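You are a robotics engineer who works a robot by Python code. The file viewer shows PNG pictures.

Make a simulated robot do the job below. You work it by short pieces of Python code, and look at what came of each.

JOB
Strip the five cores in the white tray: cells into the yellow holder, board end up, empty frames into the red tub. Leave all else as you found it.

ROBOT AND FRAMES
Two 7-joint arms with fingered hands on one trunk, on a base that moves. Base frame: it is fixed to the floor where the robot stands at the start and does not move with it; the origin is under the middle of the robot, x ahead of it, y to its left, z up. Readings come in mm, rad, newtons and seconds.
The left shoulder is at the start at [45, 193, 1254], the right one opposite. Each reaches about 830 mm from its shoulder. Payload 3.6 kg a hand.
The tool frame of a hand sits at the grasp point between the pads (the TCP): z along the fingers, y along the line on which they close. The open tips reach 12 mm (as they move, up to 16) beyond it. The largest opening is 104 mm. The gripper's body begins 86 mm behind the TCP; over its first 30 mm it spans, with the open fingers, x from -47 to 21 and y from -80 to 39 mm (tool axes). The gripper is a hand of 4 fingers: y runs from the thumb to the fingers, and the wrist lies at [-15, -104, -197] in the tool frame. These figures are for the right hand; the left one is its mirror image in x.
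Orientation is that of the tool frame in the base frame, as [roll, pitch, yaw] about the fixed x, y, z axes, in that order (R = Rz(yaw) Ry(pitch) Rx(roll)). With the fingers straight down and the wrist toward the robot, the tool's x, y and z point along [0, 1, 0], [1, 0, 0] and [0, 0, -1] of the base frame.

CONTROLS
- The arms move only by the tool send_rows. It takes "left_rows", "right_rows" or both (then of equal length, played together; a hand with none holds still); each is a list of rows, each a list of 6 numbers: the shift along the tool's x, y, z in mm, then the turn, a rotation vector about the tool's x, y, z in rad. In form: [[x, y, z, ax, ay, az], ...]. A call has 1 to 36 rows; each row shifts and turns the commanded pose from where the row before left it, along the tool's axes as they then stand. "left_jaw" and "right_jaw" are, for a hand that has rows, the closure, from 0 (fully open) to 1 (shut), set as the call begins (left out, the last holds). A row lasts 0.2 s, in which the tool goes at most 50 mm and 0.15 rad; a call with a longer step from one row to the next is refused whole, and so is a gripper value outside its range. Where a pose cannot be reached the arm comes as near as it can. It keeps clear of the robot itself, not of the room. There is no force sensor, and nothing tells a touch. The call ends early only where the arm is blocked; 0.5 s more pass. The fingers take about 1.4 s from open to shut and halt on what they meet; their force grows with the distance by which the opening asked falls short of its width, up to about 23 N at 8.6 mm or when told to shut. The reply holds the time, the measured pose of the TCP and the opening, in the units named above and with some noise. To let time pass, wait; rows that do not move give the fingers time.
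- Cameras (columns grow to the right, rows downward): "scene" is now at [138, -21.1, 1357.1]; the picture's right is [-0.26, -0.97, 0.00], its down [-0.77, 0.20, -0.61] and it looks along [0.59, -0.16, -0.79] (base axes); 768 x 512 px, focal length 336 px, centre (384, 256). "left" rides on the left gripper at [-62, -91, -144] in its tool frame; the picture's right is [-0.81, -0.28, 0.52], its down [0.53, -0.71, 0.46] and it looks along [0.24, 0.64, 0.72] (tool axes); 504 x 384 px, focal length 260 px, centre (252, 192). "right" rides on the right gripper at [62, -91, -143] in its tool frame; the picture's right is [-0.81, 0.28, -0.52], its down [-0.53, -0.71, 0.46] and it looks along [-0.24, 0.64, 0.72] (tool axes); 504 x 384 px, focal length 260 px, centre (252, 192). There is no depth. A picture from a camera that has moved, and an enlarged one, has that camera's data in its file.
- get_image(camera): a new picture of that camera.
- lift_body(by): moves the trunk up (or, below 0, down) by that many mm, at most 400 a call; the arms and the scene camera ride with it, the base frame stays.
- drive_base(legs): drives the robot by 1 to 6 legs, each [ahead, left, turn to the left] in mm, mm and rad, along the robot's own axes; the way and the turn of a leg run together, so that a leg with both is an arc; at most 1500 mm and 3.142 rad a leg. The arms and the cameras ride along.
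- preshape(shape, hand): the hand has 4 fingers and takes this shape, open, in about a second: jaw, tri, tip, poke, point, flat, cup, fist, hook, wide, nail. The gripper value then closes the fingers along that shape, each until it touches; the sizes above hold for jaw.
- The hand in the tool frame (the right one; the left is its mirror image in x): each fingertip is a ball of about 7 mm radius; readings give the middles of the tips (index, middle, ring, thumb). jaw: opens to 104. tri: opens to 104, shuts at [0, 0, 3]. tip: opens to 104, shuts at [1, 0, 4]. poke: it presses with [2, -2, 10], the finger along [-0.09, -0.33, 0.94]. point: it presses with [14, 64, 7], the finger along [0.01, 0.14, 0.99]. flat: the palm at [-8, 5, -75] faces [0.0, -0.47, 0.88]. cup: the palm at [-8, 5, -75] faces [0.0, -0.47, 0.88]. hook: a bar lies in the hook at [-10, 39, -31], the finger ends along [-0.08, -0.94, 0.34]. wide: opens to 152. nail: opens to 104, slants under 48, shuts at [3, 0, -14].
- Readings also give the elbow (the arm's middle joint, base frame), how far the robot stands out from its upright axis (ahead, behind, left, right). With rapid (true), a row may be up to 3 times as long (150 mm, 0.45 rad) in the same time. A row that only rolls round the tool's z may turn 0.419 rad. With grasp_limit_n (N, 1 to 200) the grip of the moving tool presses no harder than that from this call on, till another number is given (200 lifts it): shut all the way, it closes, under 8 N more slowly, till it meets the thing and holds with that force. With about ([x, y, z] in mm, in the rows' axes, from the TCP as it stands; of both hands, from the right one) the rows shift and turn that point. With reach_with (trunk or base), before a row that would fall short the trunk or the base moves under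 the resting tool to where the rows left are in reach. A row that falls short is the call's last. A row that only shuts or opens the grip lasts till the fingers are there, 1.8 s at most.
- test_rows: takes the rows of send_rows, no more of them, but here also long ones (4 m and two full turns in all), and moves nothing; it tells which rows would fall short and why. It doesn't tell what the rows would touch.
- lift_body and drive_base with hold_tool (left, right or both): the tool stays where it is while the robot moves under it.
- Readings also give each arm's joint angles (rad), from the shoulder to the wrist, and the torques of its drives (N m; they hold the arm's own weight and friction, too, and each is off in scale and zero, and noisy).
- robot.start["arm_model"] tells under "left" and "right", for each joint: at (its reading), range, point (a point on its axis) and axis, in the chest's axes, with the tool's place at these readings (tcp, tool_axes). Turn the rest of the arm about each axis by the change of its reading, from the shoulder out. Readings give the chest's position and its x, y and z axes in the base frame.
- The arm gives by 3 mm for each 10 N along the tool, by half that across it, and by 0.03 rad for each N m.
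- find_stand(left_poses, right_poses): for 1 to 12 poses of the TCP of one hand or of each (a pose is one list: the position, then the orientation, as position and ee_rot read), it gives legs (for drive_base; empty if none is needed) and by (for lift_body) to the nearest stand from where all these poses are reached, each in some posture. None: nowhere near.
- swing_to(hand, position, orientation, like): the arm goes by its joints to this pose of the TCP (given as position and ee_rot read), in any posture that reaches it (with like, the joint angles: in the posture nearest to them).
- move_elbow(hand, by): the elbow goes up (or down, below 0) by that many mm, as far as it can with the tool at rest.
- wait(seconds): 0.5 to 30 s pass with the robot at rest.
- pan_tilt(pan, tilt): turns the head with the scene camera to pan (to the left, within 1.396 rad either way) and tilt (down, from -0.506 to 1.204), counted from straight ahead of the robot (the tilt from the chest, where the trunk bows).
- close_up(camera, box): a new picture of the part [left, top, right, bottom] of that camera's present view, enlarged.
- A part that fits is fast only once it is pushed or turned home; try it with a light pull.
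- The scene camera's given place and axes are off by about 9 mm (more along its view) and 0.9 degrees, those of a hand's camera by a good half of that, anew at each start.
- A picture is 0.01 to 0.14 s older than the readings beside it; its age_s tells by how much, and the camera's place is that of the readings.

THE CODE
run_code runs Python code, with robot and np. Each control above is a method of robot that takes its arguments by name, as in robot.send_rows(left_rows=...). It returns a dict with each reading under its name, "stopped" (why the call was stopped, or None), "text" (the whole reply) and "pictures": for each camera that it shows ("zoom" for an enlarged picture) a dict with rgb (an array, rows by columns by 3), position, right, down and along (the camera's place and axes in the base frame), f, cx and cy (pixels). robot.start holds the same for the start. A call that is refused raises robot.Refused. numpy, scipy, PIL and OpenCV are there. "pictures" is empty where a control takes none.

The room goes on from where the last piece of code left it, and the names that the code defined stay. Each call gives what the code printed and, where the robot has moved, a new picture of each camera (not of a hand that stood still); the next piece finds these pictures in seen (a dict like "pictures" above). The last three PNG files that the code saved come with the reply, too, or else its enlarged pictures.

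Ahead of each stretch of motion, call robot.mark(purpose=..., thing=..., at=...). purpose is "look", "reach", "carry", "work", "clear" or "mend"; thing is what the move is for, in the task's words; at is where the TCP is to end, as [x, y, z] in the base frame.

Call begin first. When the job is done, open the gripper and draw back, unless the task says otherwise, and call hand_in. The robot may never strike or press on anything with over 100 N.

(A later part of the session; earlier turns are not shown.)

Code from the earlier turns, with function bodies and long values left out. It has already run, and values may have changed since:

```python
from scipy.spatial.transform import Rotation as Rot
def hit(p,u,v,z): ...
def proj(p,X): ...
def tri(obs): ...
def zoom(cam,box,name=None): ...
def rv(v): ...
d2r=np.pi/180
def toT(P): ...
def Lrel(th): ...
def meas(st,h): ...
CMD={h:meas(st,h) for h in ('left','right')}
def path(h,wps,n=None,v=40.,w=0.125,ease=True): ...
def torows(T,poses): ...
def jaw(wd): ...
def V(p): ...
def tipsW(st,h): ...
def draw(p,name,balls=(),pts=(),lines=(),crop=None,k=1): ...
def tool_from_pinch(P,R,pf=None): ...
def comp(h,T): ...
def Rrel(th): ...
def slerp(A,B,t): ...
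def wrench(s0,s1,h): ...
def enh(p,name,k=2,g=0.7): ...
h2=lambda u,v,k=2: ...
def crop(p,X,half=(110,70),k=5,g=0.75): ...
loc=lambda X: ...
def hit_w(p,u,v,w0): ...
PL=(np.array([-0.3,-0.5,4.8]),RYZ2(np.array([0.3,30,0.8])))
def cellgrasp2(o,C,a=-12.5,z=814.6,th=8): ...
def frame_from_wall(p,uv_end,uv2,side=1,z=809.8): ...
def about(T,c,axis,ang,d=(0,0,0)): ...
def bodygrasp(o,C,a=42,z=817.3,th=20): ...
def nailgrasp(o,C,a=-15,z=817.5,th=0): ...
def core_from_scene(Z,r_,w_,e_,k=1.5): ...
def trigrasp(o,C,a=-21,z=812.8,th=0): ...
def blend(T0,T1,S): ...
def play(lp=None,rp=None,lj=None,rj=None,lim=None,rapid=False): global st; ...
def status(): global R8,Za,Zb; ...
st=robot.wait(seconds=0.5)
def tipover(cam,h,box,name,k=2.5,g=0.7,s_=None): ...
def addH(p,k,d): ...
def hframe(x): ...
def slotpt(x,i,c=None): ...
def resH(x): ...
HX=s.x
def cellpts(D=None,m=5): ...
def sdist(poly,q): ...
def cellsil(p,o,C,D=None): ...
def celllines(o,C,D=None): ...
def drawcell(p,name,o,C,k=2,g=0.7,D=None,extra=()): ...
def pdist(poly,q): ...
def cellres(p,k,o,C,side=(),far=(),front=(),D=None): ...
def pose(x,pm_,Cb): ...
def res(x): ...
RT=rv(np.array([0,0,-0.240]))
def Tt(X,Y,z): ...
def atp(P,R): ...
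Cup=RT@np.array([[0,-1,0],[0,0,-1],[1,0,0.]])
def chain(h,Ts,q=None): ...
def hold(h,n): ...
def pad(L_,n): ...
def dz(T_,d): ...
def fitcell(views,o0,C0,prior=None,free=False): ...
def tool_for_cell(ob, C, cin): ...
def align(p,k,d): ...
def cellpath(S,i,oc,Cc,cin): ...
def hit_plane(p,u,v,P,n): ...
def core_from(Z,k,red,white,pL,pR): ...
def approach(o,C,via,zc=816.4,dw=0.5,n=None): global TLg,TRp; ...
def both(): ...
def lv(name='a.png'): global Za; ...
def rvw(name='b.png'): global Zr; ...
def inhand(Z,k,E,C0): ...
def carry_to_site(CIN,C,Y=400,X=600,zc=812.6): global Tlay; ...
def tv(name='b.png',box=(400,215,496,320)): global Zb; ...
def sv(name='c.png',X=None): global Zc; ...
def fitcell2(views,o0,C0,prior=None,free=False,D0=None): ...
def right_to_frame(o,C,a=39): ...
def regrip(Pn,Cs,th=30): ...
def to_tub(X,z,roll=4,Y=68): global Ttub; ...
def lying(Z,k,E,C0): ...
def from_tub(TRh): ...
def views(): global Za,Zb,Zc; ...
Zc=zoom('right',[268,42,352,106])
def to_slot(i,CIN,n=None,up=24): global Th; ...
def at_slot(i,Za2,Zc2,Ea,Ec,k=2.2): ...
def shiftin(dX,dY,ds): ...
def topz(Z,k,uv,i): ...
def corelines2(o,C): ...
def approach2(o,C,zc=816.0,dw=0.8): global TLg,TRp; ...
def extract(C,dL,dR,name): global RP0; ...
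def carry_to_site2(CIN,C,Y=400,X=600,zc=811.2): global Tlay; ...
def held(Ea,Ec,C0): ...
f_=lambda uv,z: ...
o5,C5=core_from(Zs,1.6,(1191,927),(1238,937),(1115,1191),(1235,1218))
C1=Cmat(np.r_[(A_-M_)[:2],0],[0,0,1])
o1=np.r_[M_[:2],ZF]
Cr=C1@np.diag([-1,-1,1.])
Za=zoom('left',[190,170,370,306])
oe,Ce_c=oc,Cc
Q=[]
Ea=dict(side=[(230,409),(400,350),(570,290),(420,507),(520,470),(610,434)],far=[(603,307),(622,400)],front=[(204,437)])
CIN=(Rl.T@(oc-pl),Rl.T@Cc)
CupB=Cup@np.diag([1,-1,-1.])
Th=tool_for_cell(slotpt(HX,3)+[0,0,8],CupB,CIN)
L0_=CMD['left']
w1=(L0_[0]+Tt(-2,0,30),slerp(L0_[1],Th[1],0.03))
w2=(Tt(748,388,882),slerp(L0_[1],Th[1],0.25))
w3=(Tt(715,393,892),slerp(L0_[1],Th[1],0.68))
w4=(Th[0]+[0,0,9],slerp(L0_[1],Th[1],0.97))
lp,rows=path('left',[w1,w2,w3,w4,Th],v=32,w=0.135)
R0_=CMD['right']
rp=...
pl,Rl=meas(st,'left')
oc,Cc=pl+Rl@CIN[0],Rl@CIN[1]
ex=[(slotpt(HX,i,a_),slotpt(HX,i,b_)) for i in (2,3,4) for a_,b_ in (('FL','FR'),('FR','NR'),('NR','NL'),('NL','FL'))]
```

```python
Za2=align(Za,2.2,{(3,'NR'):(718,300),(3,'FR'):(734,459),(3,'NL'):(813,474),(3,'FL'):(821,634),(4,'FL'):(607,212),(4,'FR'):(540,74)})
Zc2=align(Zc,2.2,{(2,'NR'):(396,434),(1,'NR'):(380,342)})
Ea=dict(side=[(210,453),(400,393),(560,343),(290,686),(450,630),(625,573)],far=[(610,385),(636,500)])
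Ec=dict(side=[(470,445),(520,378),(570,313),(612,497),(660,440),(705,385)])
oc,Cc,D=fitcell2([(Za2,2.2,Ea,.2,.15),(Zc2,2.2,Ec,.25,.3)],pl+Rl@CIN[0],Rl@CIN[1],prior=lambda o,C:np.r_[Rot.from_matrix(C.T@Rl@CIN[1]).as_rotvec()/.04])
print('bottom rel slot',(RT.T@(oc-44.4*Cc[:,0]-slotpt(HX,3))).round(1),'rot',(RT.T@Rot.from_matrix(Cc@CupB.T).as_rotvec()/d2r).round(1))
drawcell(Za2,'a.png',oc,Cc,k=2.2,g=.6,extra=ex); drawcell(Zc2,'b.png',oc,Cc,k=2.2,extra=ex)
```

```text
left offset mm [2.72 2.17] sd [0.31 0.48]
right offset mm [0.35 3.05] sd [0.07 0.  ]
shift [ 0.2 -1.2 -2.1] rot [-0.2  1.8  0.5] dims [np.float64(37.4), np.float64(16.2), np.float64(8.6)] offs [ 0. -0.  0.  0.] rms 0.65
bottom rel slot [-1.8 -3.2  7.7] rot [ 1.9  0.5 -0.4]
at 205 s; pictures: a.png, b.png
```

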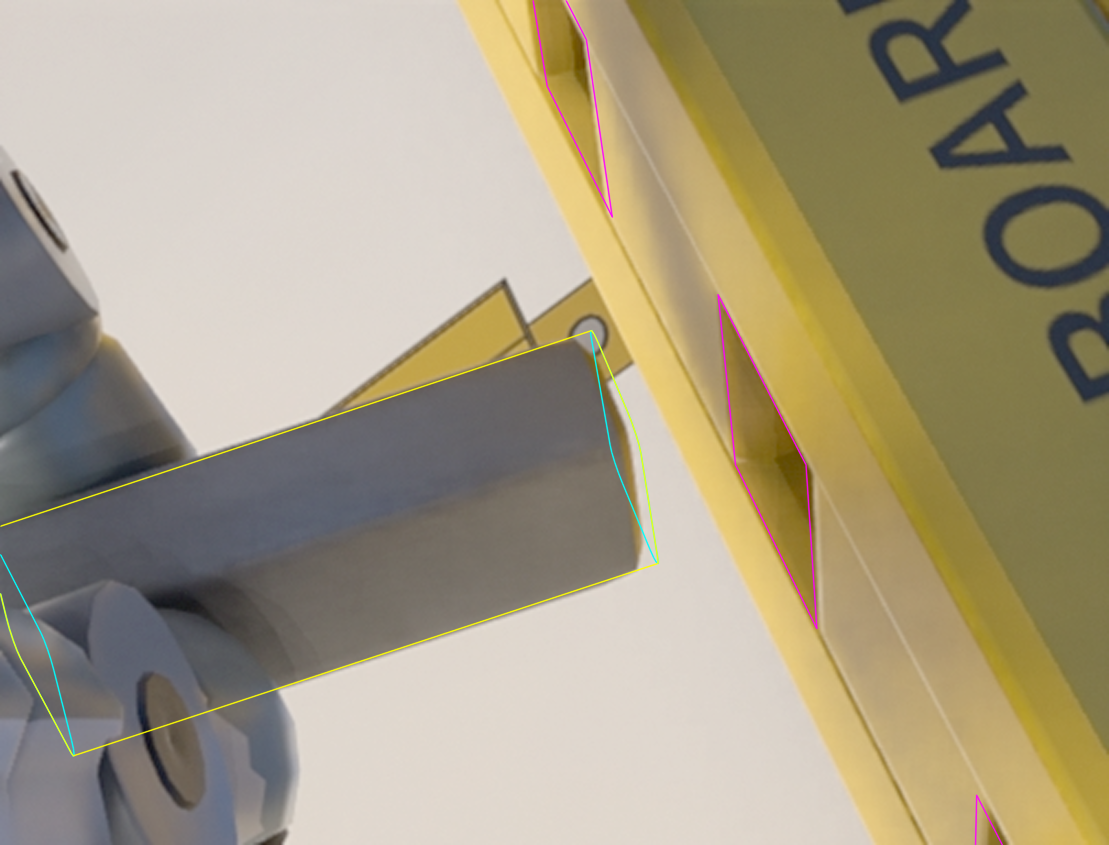

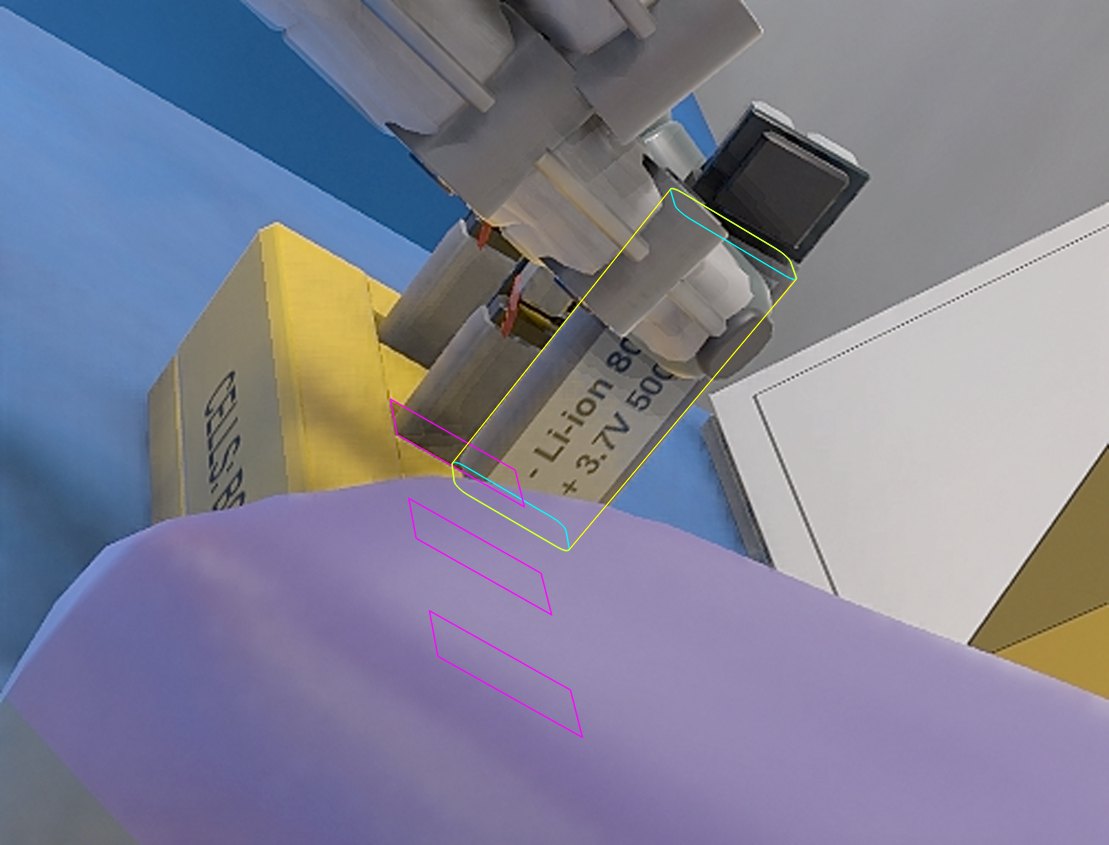

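```python
lp=shiftin(1.3,3.4,[2,5,6])
play(lp,None)
views()
pl,Rl=meas(st,'left'); oc,Cc=pl+Rl@CIN[0],Rl@CIN[1]; print((RT.T@(oc-44.4*Cc[:,0]-slotpt(HX,3))).round(1))
```

```text
t 206.5 stopped None
left [771.  219.3 865.7] err [ 1.62 -1.55  0.36] [ 0.07 -0.16 -0.1 ] w 6.2 q [ 0.2   0.94 -0.29  1.59 -0.57  0.45 -0.03] tq [ 6.2  13.48  6.92  4.13  0.56  0.24 -0.09]
[3.3 2.3 2.4]
at 206 s; pictures: scene, left, a.png, b.png, c.png
```

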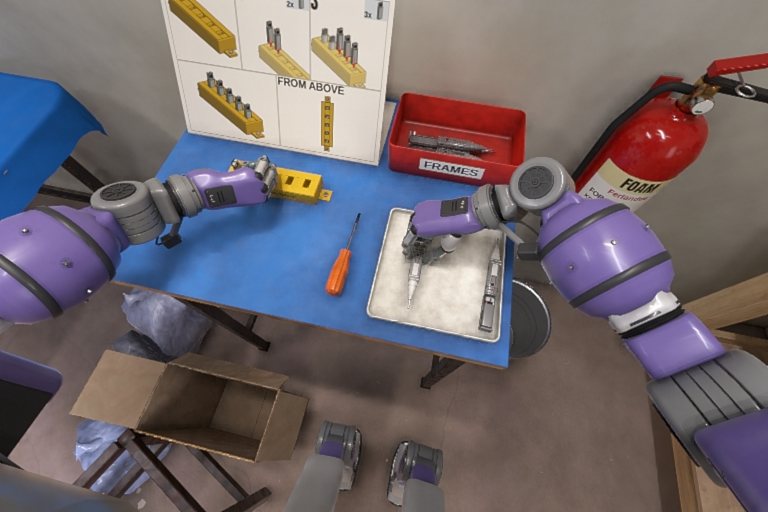

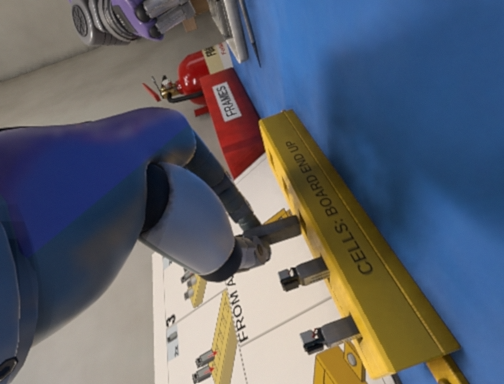

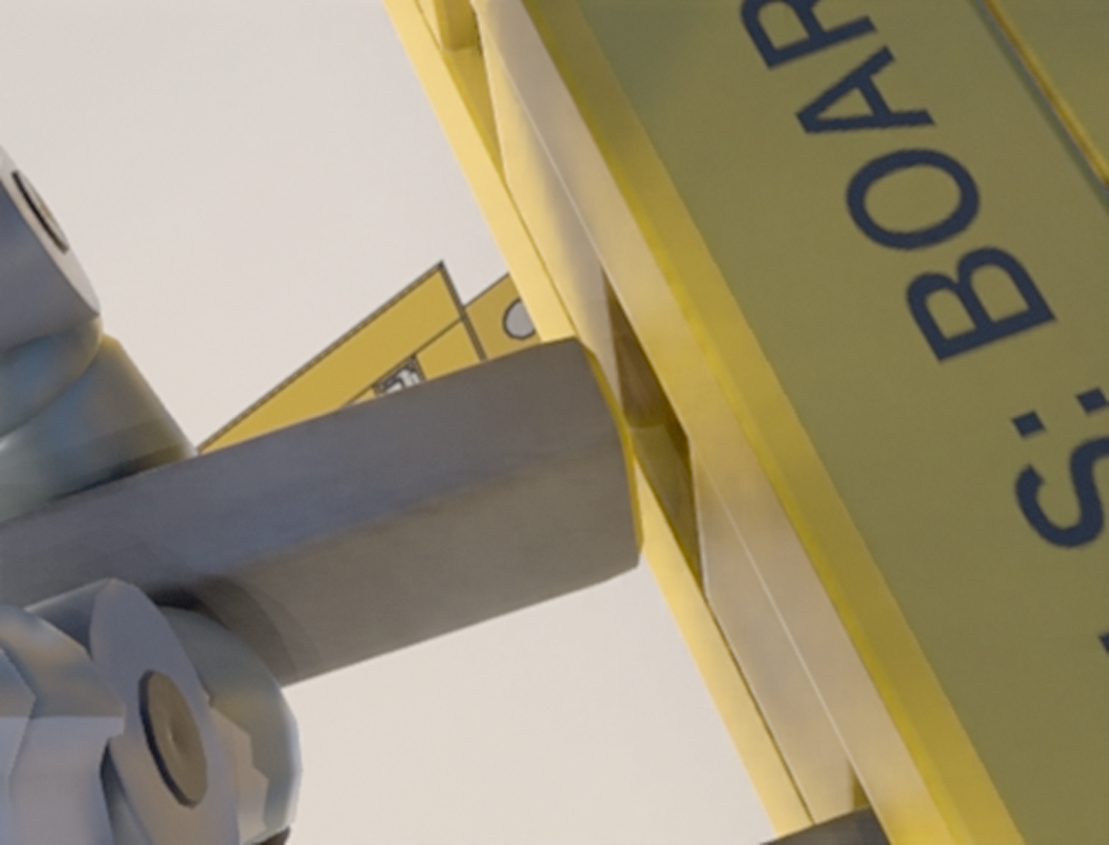

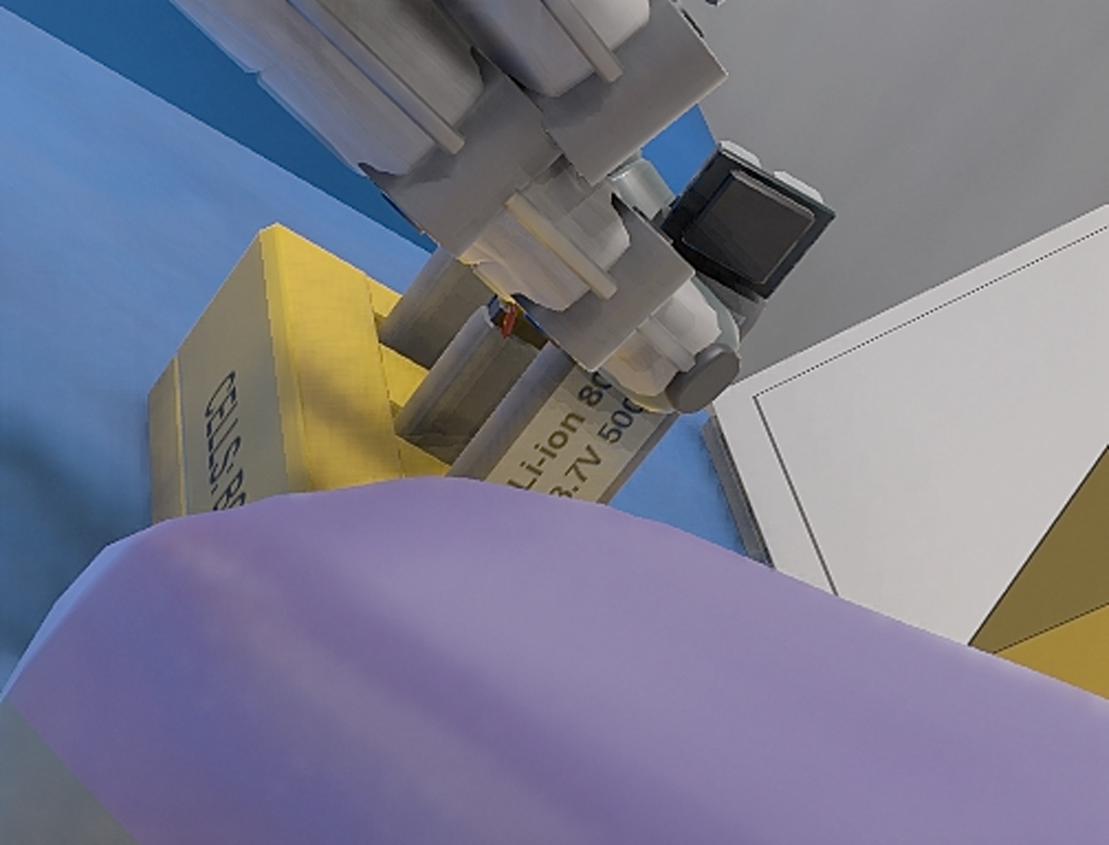

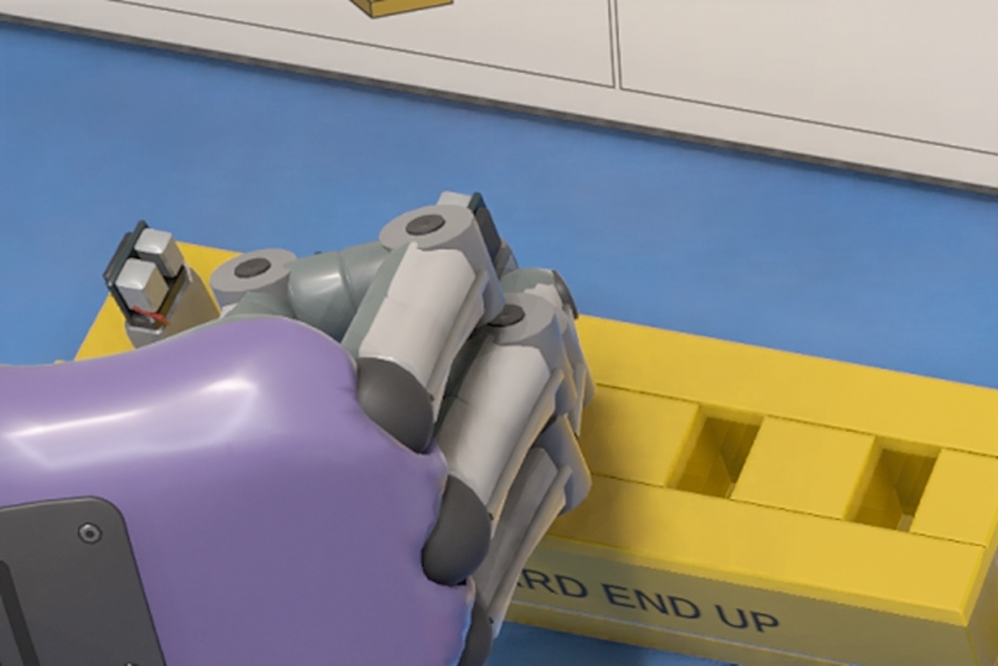

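```python
Za2=align(Za,2.2,{(3,'NR'):(606,268),(3,'NL'):(691,437),(3,'FL'):(705,596),(4,'FL'):(506,183),(4,'FR'):(445,50)})
Zc2=align(Zc,2.2,{(2,'NR'):(396,434),(1,'NR'):(380,342)})
Ea=dict(side=[(210,453),(400,393),(560,343),(290,686),(450,630),(625,573),(600,372),(625,430),(640,530)])
Ec=dict(side=[(452,466),(500,405),(548,345),(608,500),(645,456),(678,415)])
oc,Cc,D=fitcell2([(Za2,2.2,Ea,.2,.15),(Zc2,2.2,Ec,.25,.3)],pl+Rl@CIN[0],Rl@CIN[1],prior=lambda o,C:np.r_[Rot.from_matrix(C.T@Rl@CIN[1]).as_rotvec()/.04])
print('bottom rel slot',(RT.T@(oc-44.4*Cc[:,0]-slotpt(HX,3))).round(1),'rot',(RT.T@Rot.from_matrix(Cc@CupB.T).as_rotvec()/d2r).round(1))
```

```text
left offset mm [2.29 4.16] sd [0.33 0.6 ]
right offset mm [0.26 3.  ] sd [0.07 0.  ]
shift [ 0.5 -3.9 -2.8] rot [-0.8  1.6 -0.3] dims [np.float64(37.4), np.float64(16.2), np.float64(8.6)] offs [-0. -0.  0. -0.] rms 0.38
bottom rel slot [-0.4  0.8  2.9] rot [ 1.7 -0.4 -0.9]
at 206 s; pictures: none, as the robot has not moved
```

```python
REF=st
play(shiftin(0.2,-0.5,[2,5,9,13,16]),None)
print(wrench(REF,st,'left')[0].round(1),st['left_fingertips'])
Za=zoom('left',[215,175,375,297]); Za['cam']='left'; enh(Za,'a.png',2,0.6)
```

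```text
t 207.7 stopped None
left [770.1 217.6 848. ] err [ 0.64 -2.72 -1.34] [ 0.07 -0.16 -0.1 ] w 5.9 q [ 0.22  0.9  -0.3   1.53 -0.58  0.49 -0.07] tq [ 7.   12.92  6.19  4.52  0.52  0.36 -0.13]
[-2.2  2.8  1.3] [[-1.4, 7.8, 3.7], [9.0, -1.9, -58.9], [25.2, -3.4, -65.6], [-1.1, -10.3, 1.7]]
at 208 s; pictures: scene, left, a.png
```

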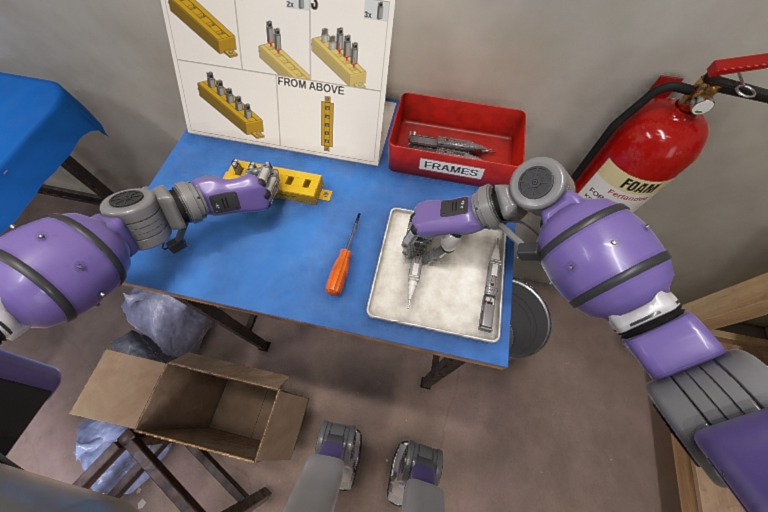

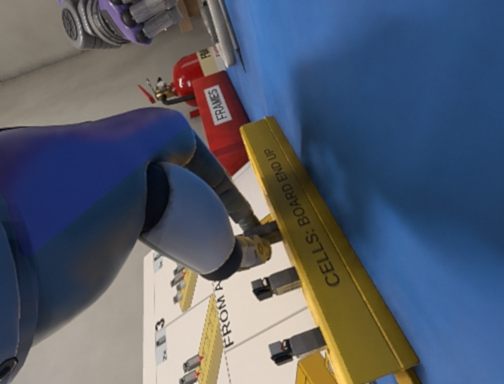

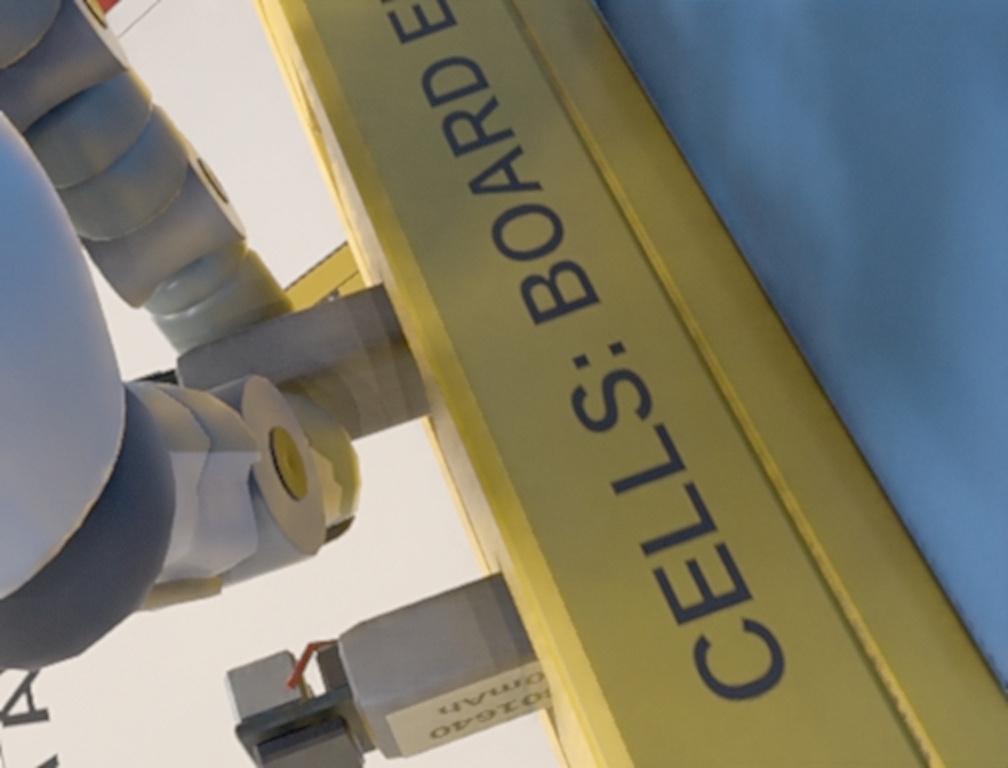

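```python
pr_,Rr_=meas(st,'right')
robot.mark(purpose='clear',thing='the cell in slot 3 and core 1',at=[float(x) for x in CMD['left'][0]])
play(hold('left',2),hold('right',2),lj=jaw(17),rj=jaw(25))
Za=zoom('left',[215,175,375,297]); Za['cam']='left'; enh(Za,'a.png',2,0.6)
Zr=zoom('right',[110,160,370,358]); Zr['cam']='right'
o1n=o1+Tt(-12,-63.3,0); Ls=corelines2(o1n,C1)
draw(Zr,'b.png',lines=Ls,k=2.4)
Zs=zoom('scene',[355,195,520,345]); Zs['cam']='scene'; draw(Zs,'c.png',lines=Ls+corelines2(o5,C5)+[(Tt(500,174,811),Tt(700,174,811))],k=1.8)
```

```text
t 210.1 stopped None
left [770.  217.7 848.3] err [ 0.54 -2.62 -1.04] [ 0.07 -0.16 -0.1 ] w 16.2 q [ 0.22  0.9  -0.3   1.54 -0.58  0.49 -0.07] tq [ 6.6  13.    6.6   4.09  0.51  0.3  -0.17]
right [605.4 -48.2 820.5] err [ 1.62 -0.26  0.86] [-0.27 -0.12  0.37] w 26.9 q [ 0.85  0.41 -0.79  1.46  1.44 -1.24 -1.03] tq [9.07 0.31 4.25 3.93 0.49 0.33 0.02]
at 210 s; pictures: scene, right, left, a.png, b.png, c.png
```

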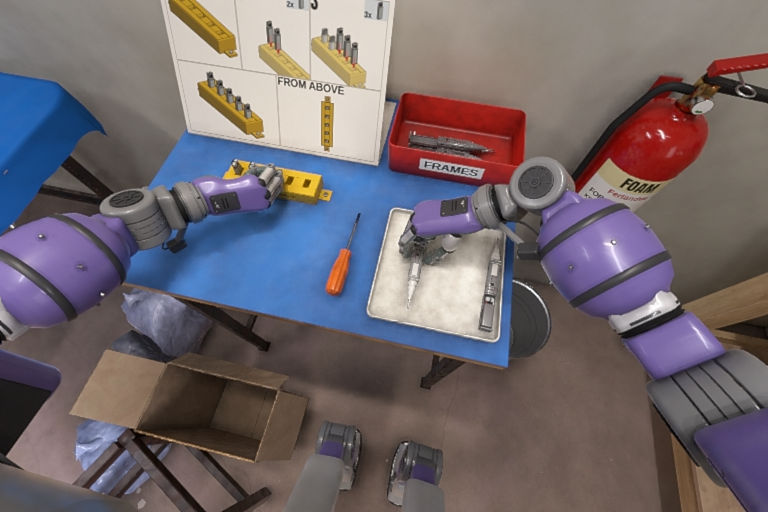

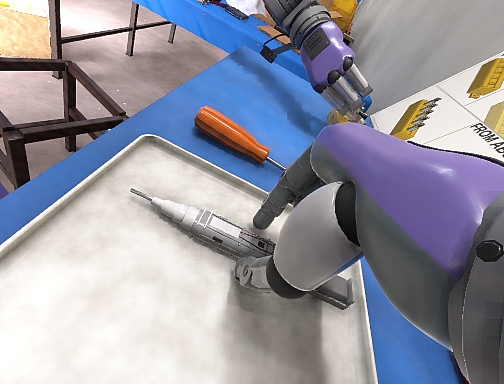

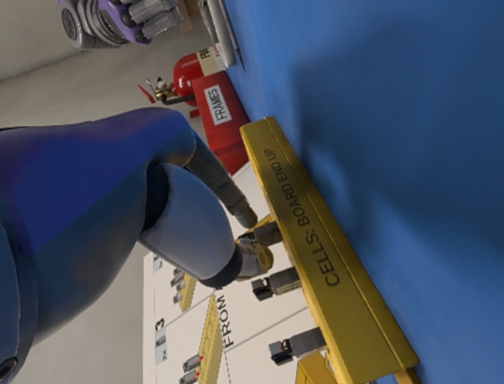

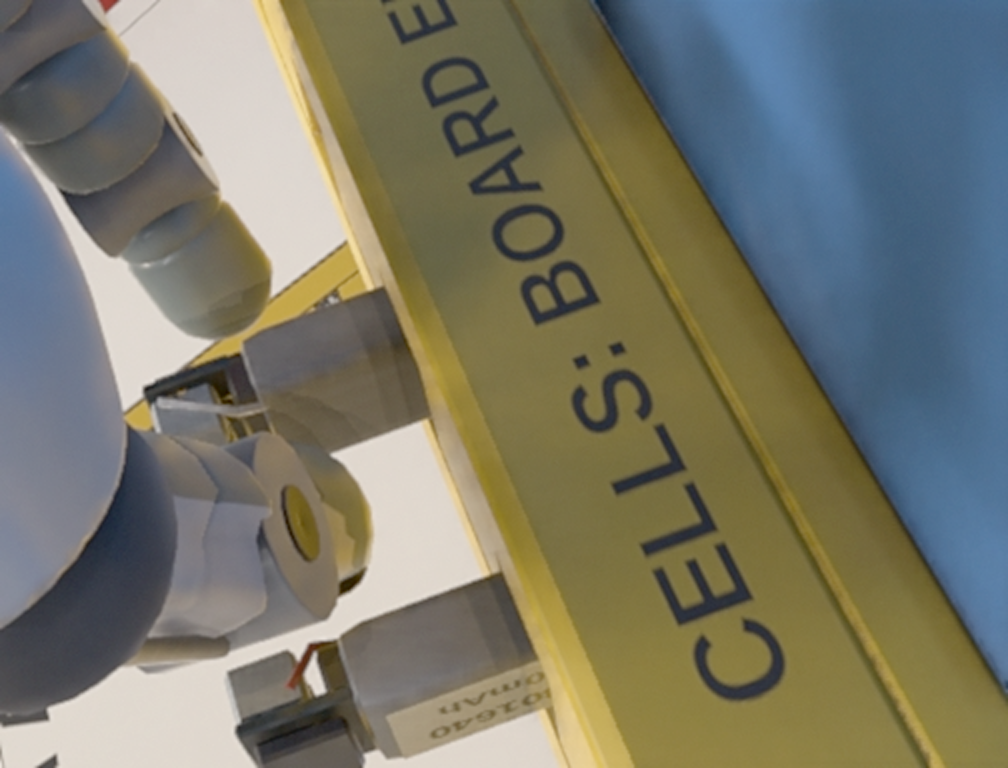

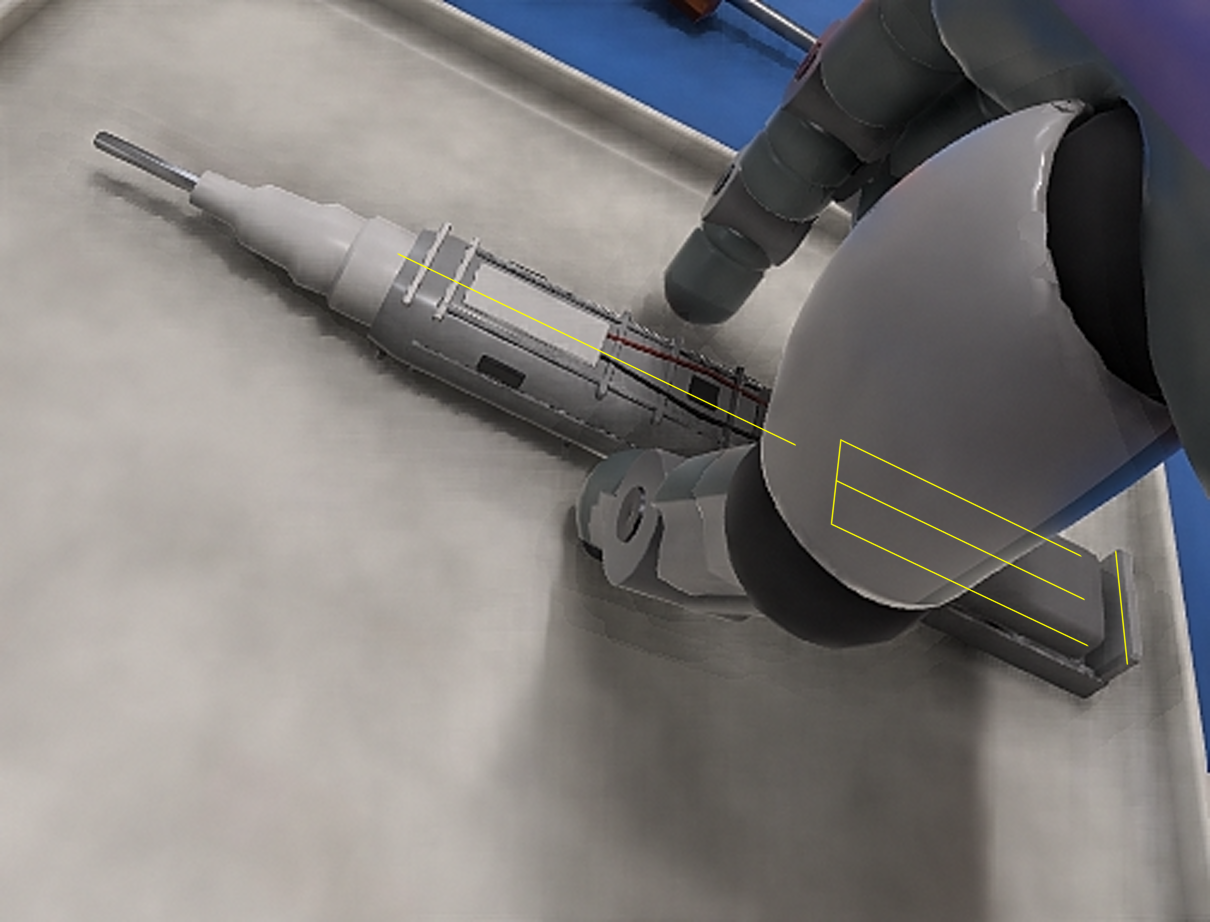

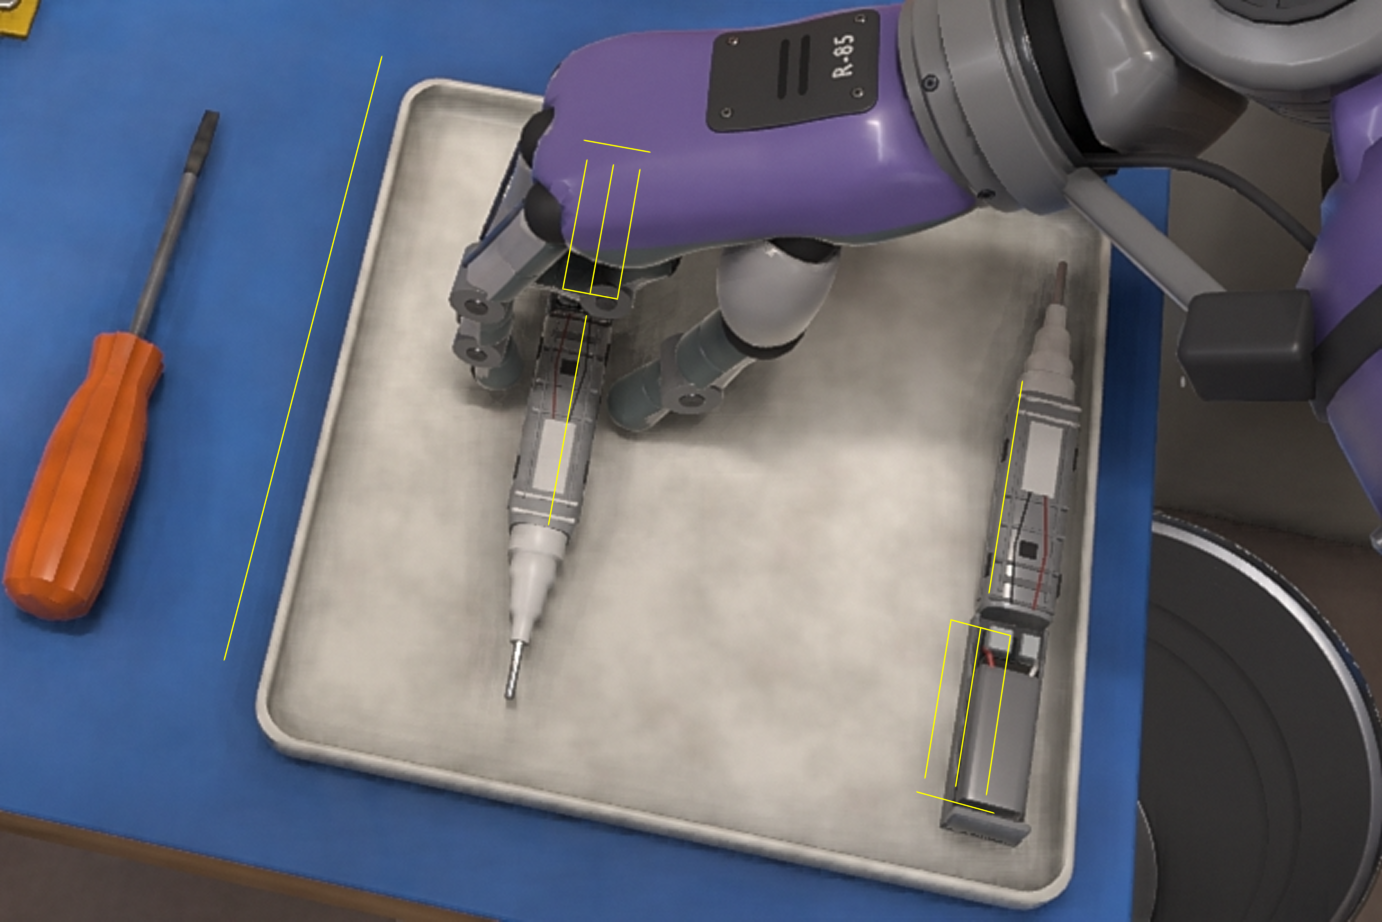

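```python
A_=[(610,324),(596,364),(464,303),(481,262),(97,139)]; B_=[(542,419),(575,424),(564,491),(531,486),(510,696)]
Q2=[]
for a_,b_,q in zip(A_,B_,Q):
    X,e=tri([(V(Zr),*h2(*a_,2.4)),(V(Zs),*h2(*b_,1.8))]); Q2.append(X); print(toT(X).round(1),e,(RT.T@(X-q)).round(1), ((hit(V(Zr),*h2(*a_,2.4),q[2])-o1n)@C1).round(1), ((hit(V(Zs),*h2(*b_,1.8),q[2])-o1n)@C1).round(1))
print([((hit(V(Zr),*h2(*a_,2.4),817.8)-o1n)@C1).round(1) for a_ in [(1122,551),(1135,663)]])
o1b=o1n+C1@np.array([-0.5,-1.3,0])
PRp=(np.array([0,-0.8,3.7]),rv(np.array([0.035,0,0])))
Pg=o1b+C1@np.array([-3,0,0]); Pg[2]=816.5
TRg=tool_from_pinch(Pg,Cr@Rrel(22),PRp)
Pq=o1b+C1@np.array([35,0,0]); Pq[2]=831
TLq=tool_from_pinch(Pq,Cr@Lrel(-20),(np.array([-0.5,-1.2,3.3]),PL[1]))
L0_=CMD['left']
wl=[(L0_[0]+Tt(-20,0,12),L0_[1]),(Tt(640,362,885),slerp(L0_[1],TLq[1],0.22)),(Tt(590,220,897),slerp(L0_[1],TLq[1],0.75)),(TLq[0]+Tt(-10,14,26),TLq[1]),TLq]
lp,rows=path('left',wl,v=42,w=0.135)
TRg_=comp('right',TRg)
rp=hold('right',1)+blend(CMD['right'],TRg_,[(0.05,3.0*0),(0.3,0),(0.6,0),(0.85,0.3),(1,0.8),(1,1)])
rp=[dz(T_,d) for T_,d in zip(rp,[0,4,7,8,6,2,0])]
print(len(lp),robot.test_rows(left_rows=rows,right_rows=torows(CMD['right'],pad(rp,len(lp))))['text'][:100])
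chain('left',wl); chain('right',[TRg])
```

```text
[586.7 104.3 816.5] [0.8, 0.8] [-11.  -61.2  -1.5] [41.8 -6.1 16.2] [43.8 -6.9 16.2]
[586.6  95.  817.5] [0.7, 0.7] [-11.5 -61.6  -0.3] [41.9  2.1 16.1] [43.4  2.4 16.1]
[565.5  94.4 817.6] [0.4, 0.4] [-11.3 -61.8   0.6] [63.2  1.8 15.2] [63.7  2.7 15.2]
[565.2 103.5 817.2] [0.3, 0.3] [-11.3 -61.7  -0. ] [63.5 -6.8 15.5] [64.2 -6.4 15.5]
[507.2  98.1 810.2] [0.3, 0.3] [-11.3 -62.1  -1.2] [121.2  -1.1   9.6] [122.5  -1.7   9.6]
[array([-51.3, -10.5,  16. ]), array([-51.5,   9.3,  16. ])]
11 every row is in reach
left fingertips at the last pose, as now bent (base frame): [[598.0, -64.0, 82
left [675. 398. 861.] err 0.0 margin 0.88 [ 0.11  0.94 -0.23  1.63 -0.55  0.46 -0.07] elbow [ 233.  535. 1062.]
left [640. 363. 885.] err 0.0 margin 0.58 [ 0.09  1.22 -0.4   1.93 -0.52  0.18  0.2 ] elbow [ 246.  577. 1133.]
left [590. 221. 897.] err 0.0 margin 0.27 [ 1.12  1.18 -1.4   2.24  0.75 -0.49 -0.49] elbow [ 353.  565. 1155.]
left [584. 111. 860.] err 0.0 margin 0.45 [ 0.99  0.76 -1.23  2.07  0.83 -0.84 -0.48] elbow [ 406.  481. 1065.]
left [594.  97. 834.] err 0.0 margin 0.56 [ 0.91  0.67 -1.16  1.96  0.81 -0.84 -0.57] elbow [ 400.  458. 1041.]
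right [634. 100. 820.] err 0.0 margin 0.69 [ 1.22  0.29 -1.17  1.03  1.71 -1.28 -0.99] elbow [ 487. -163. 1068.]
at 210 s; pictures: scene
```

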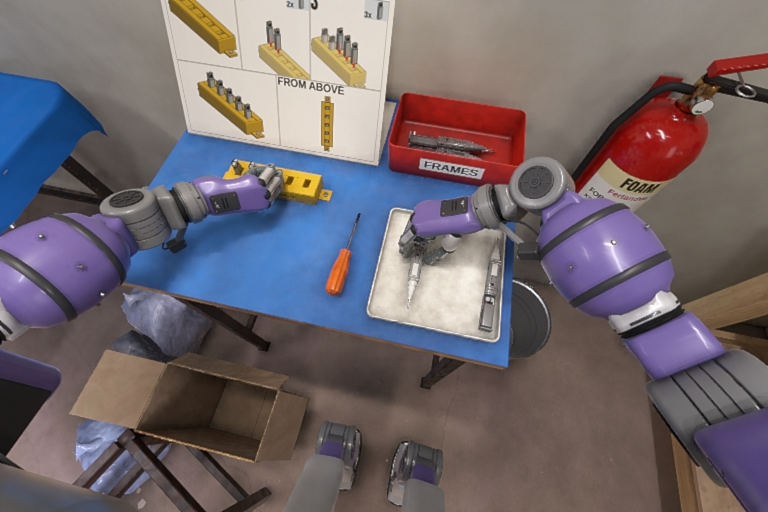

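```python
lp,rows=path('left',wl,v=36,w=0.12)
robot.mark(purpose='reach',thing='core 1 and its cell',at=[float(x) for x in TRg[0]])
play(lp[:4],rp[:4])
play(lp[4:],pad(rp[4:],len(lp)-4),lj=jaw(4),rj=jaw(24))
OO,CC,REF=o1b,C1,st
both(); rvw('b.png'); lv('a.png')
```

```text
t 211.4 stopped None
left [687.9 177.3 889.5] err [-0.15 -2.04  0.3 ] [ 0.26 -0.05 -0.1 ] w 16.2 q [ 0.36  1.35 -0.74  2.04 -0.53  0.04  0.36] tq [ 6.77 13.32  6.46  2.75  0.14  0.17 -0.11]
right [623.5 -51.  828.7] err [-0.69  0.67  1.06] [-0.18  0.15  0.02] w 27.5 q [ 0.99  0.32 -0.84  1.26  1.45 -1.36 -0.95] tq [10.59  0.26  5.52  4.28  0.67  0.28  0.04]
t 214.0 stopped None
left [601.2 -47.6 832.9] err [ 1.22 -0.53 -1.4 ] [ 0.28 -0.29 -0.31] w 3.6 q [ 1.62  0.64 -2.05  1.96  0.51 -0.45  0.24] tq [13.15  1.59  7.47  2.58 -0.21  0.42 -0.15]
right [638.8 -53.5 819.7] err [1.01 0.65 0.61] [-0.05 -0.23  0.16] w 22.4 q [ 1.08  0.23 -0.86  1.05  1.45 -1.43 -0.98] tq [11.67 -1.33  5.05  3.83  0.76  0.   -0.03]
L [[35.0, 11.0, 27.2], [33.3, -9.1, 28.6]] [[-1.8, 9.6, 3.6], [0.0, -10.5, 2.5]] F [0. 0. 0.]
R [[-1.8, -19.8, 15.6], [-1.9, 18.7, 14.4]] [[0.8, 18.3, 3.5], [0.2, -20.3, 3.0]] F [0. 0. 0.]
at 214 s; pictures: scene, right, left, b.png, a.png
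```

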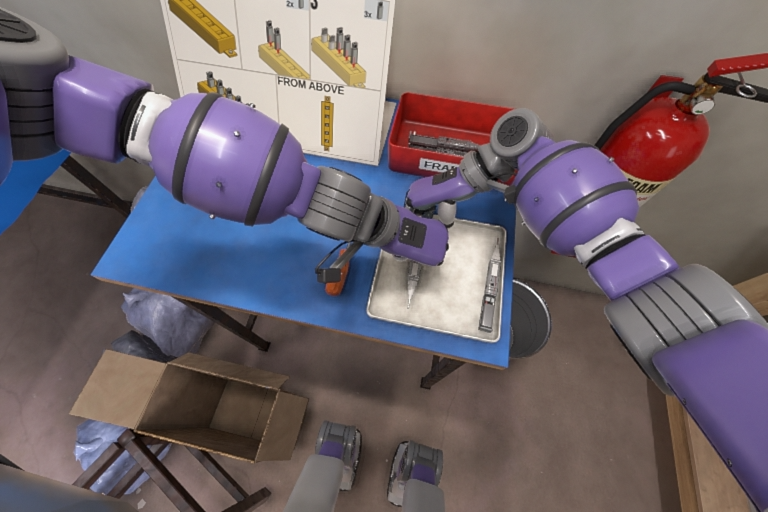

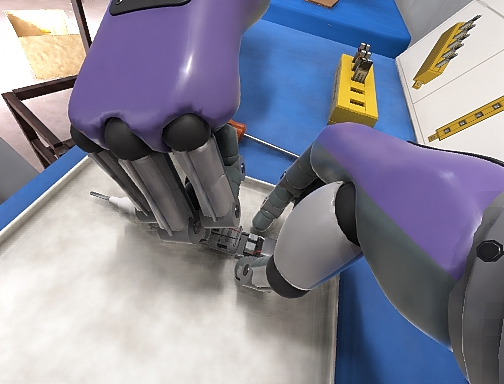

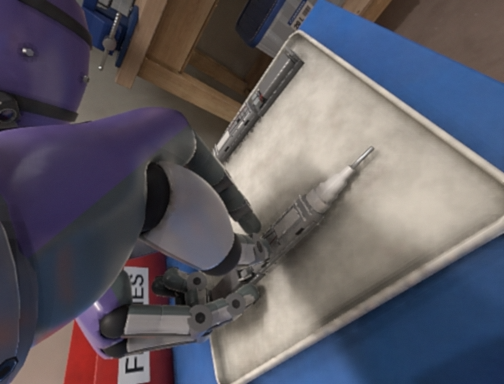

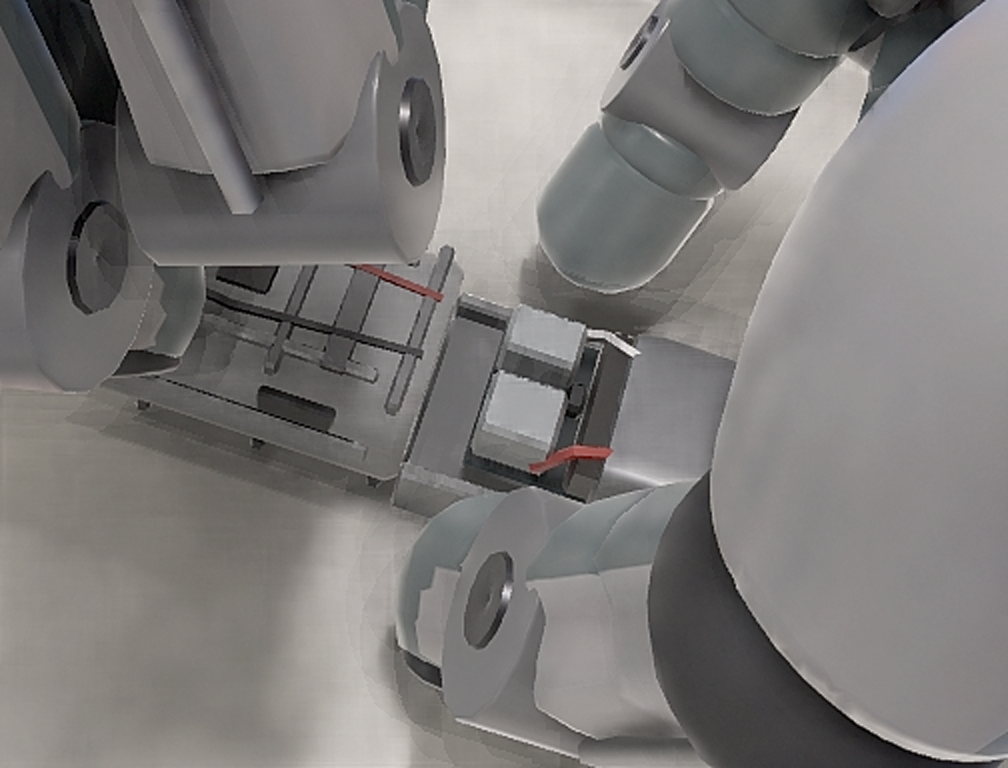

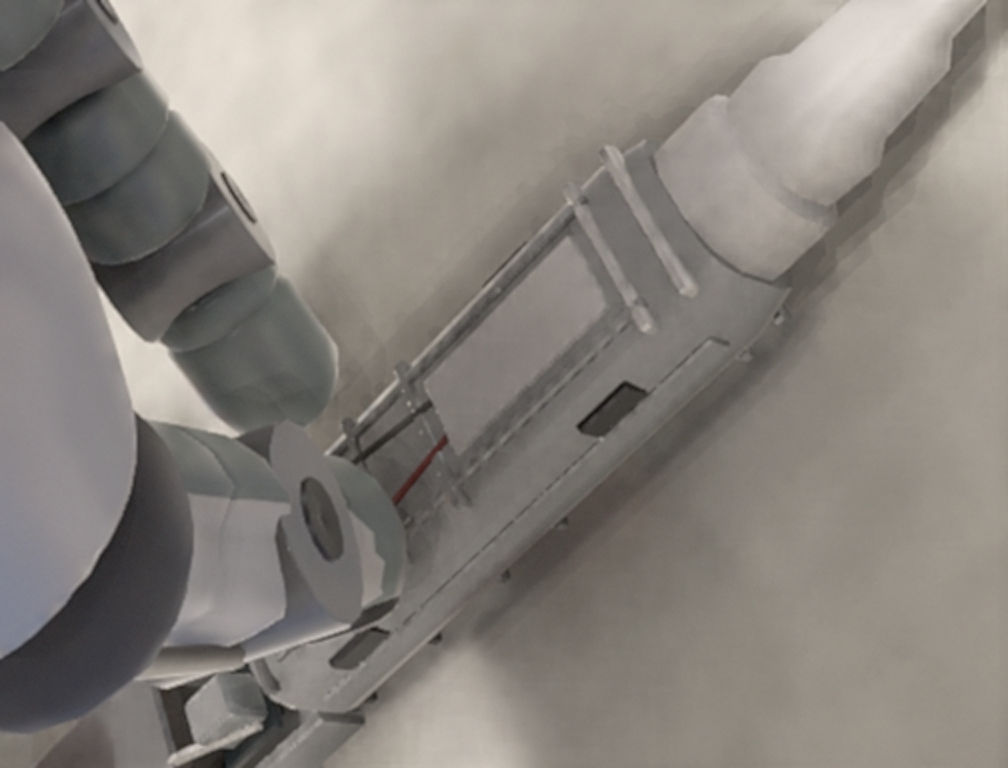

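```python
f=lambda Z,uv,z:((hit(V(Z),*h2(*uv,2),z)-OO)@CC).round(1)
for nm,uv,z in [('red board',(535,468),815.2),('white board',(585,333),815.2),('red cell',(610,452),815.2),('white cell',(637,352),815.2),('comp R',(527,402),816),('comp L',(550,335),816),('rib R',(392,410),818),('rib L',(448,250),818)]: print(nm,f(Zr,uv,z))
for nm,uv,z in [('label',(425,385),817.6),('label',(458,458),817.6),('label',(570,235),817.3),('label',(605,305),817.3)]: print(nm,f(Za,uv,z))
# triangulate heights of comps with both hand cameras
X,e=tri([(V(Zr),*h2(524,308,2)),(V(Za),*h2(222,738,2))]); print(((X-OO)@CC).round(1),X[2].round(1),e)
draw(Zr,'b.png',balls=[(t,7) for t in list(tipsW(st,'right')[[0,3]])+list(tipsW(st,'left')[[0,3]])],lines=corelines2(OO,CC),k=2)
draw(Za,'a.png',balls=[(t,7) for t in list(tipsW(st,'right')[[0,3]])+list(tipsW(st,'left')[[0,3]])],lines=corelines2(OO,CC),k=2)
```

```text
red board [-2.   5.4 13.4]
white board [-2.8 -9.3 13.4]
red cell [-7.9  1.5 13.4]
white cell [-7.8 -9.1 13.4]
comp R [ 0.4 -0.1 14.2]
comp L [ 0.2 -7.4 14.2]
rib R [11.2  6.1 16.2]
rib L [ 11.4 -11.2  16.2]
label [41.1  3.3 15.8]
label [41.3 -5.5 15.8]
label [62.8  4.  15.5]
label [62.7 -4.3 15.5]
[ 1.8 -9.8 15.7] 817.5 [1.9, 1.9]
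at 214 s; pictures: b.png, a.png
```

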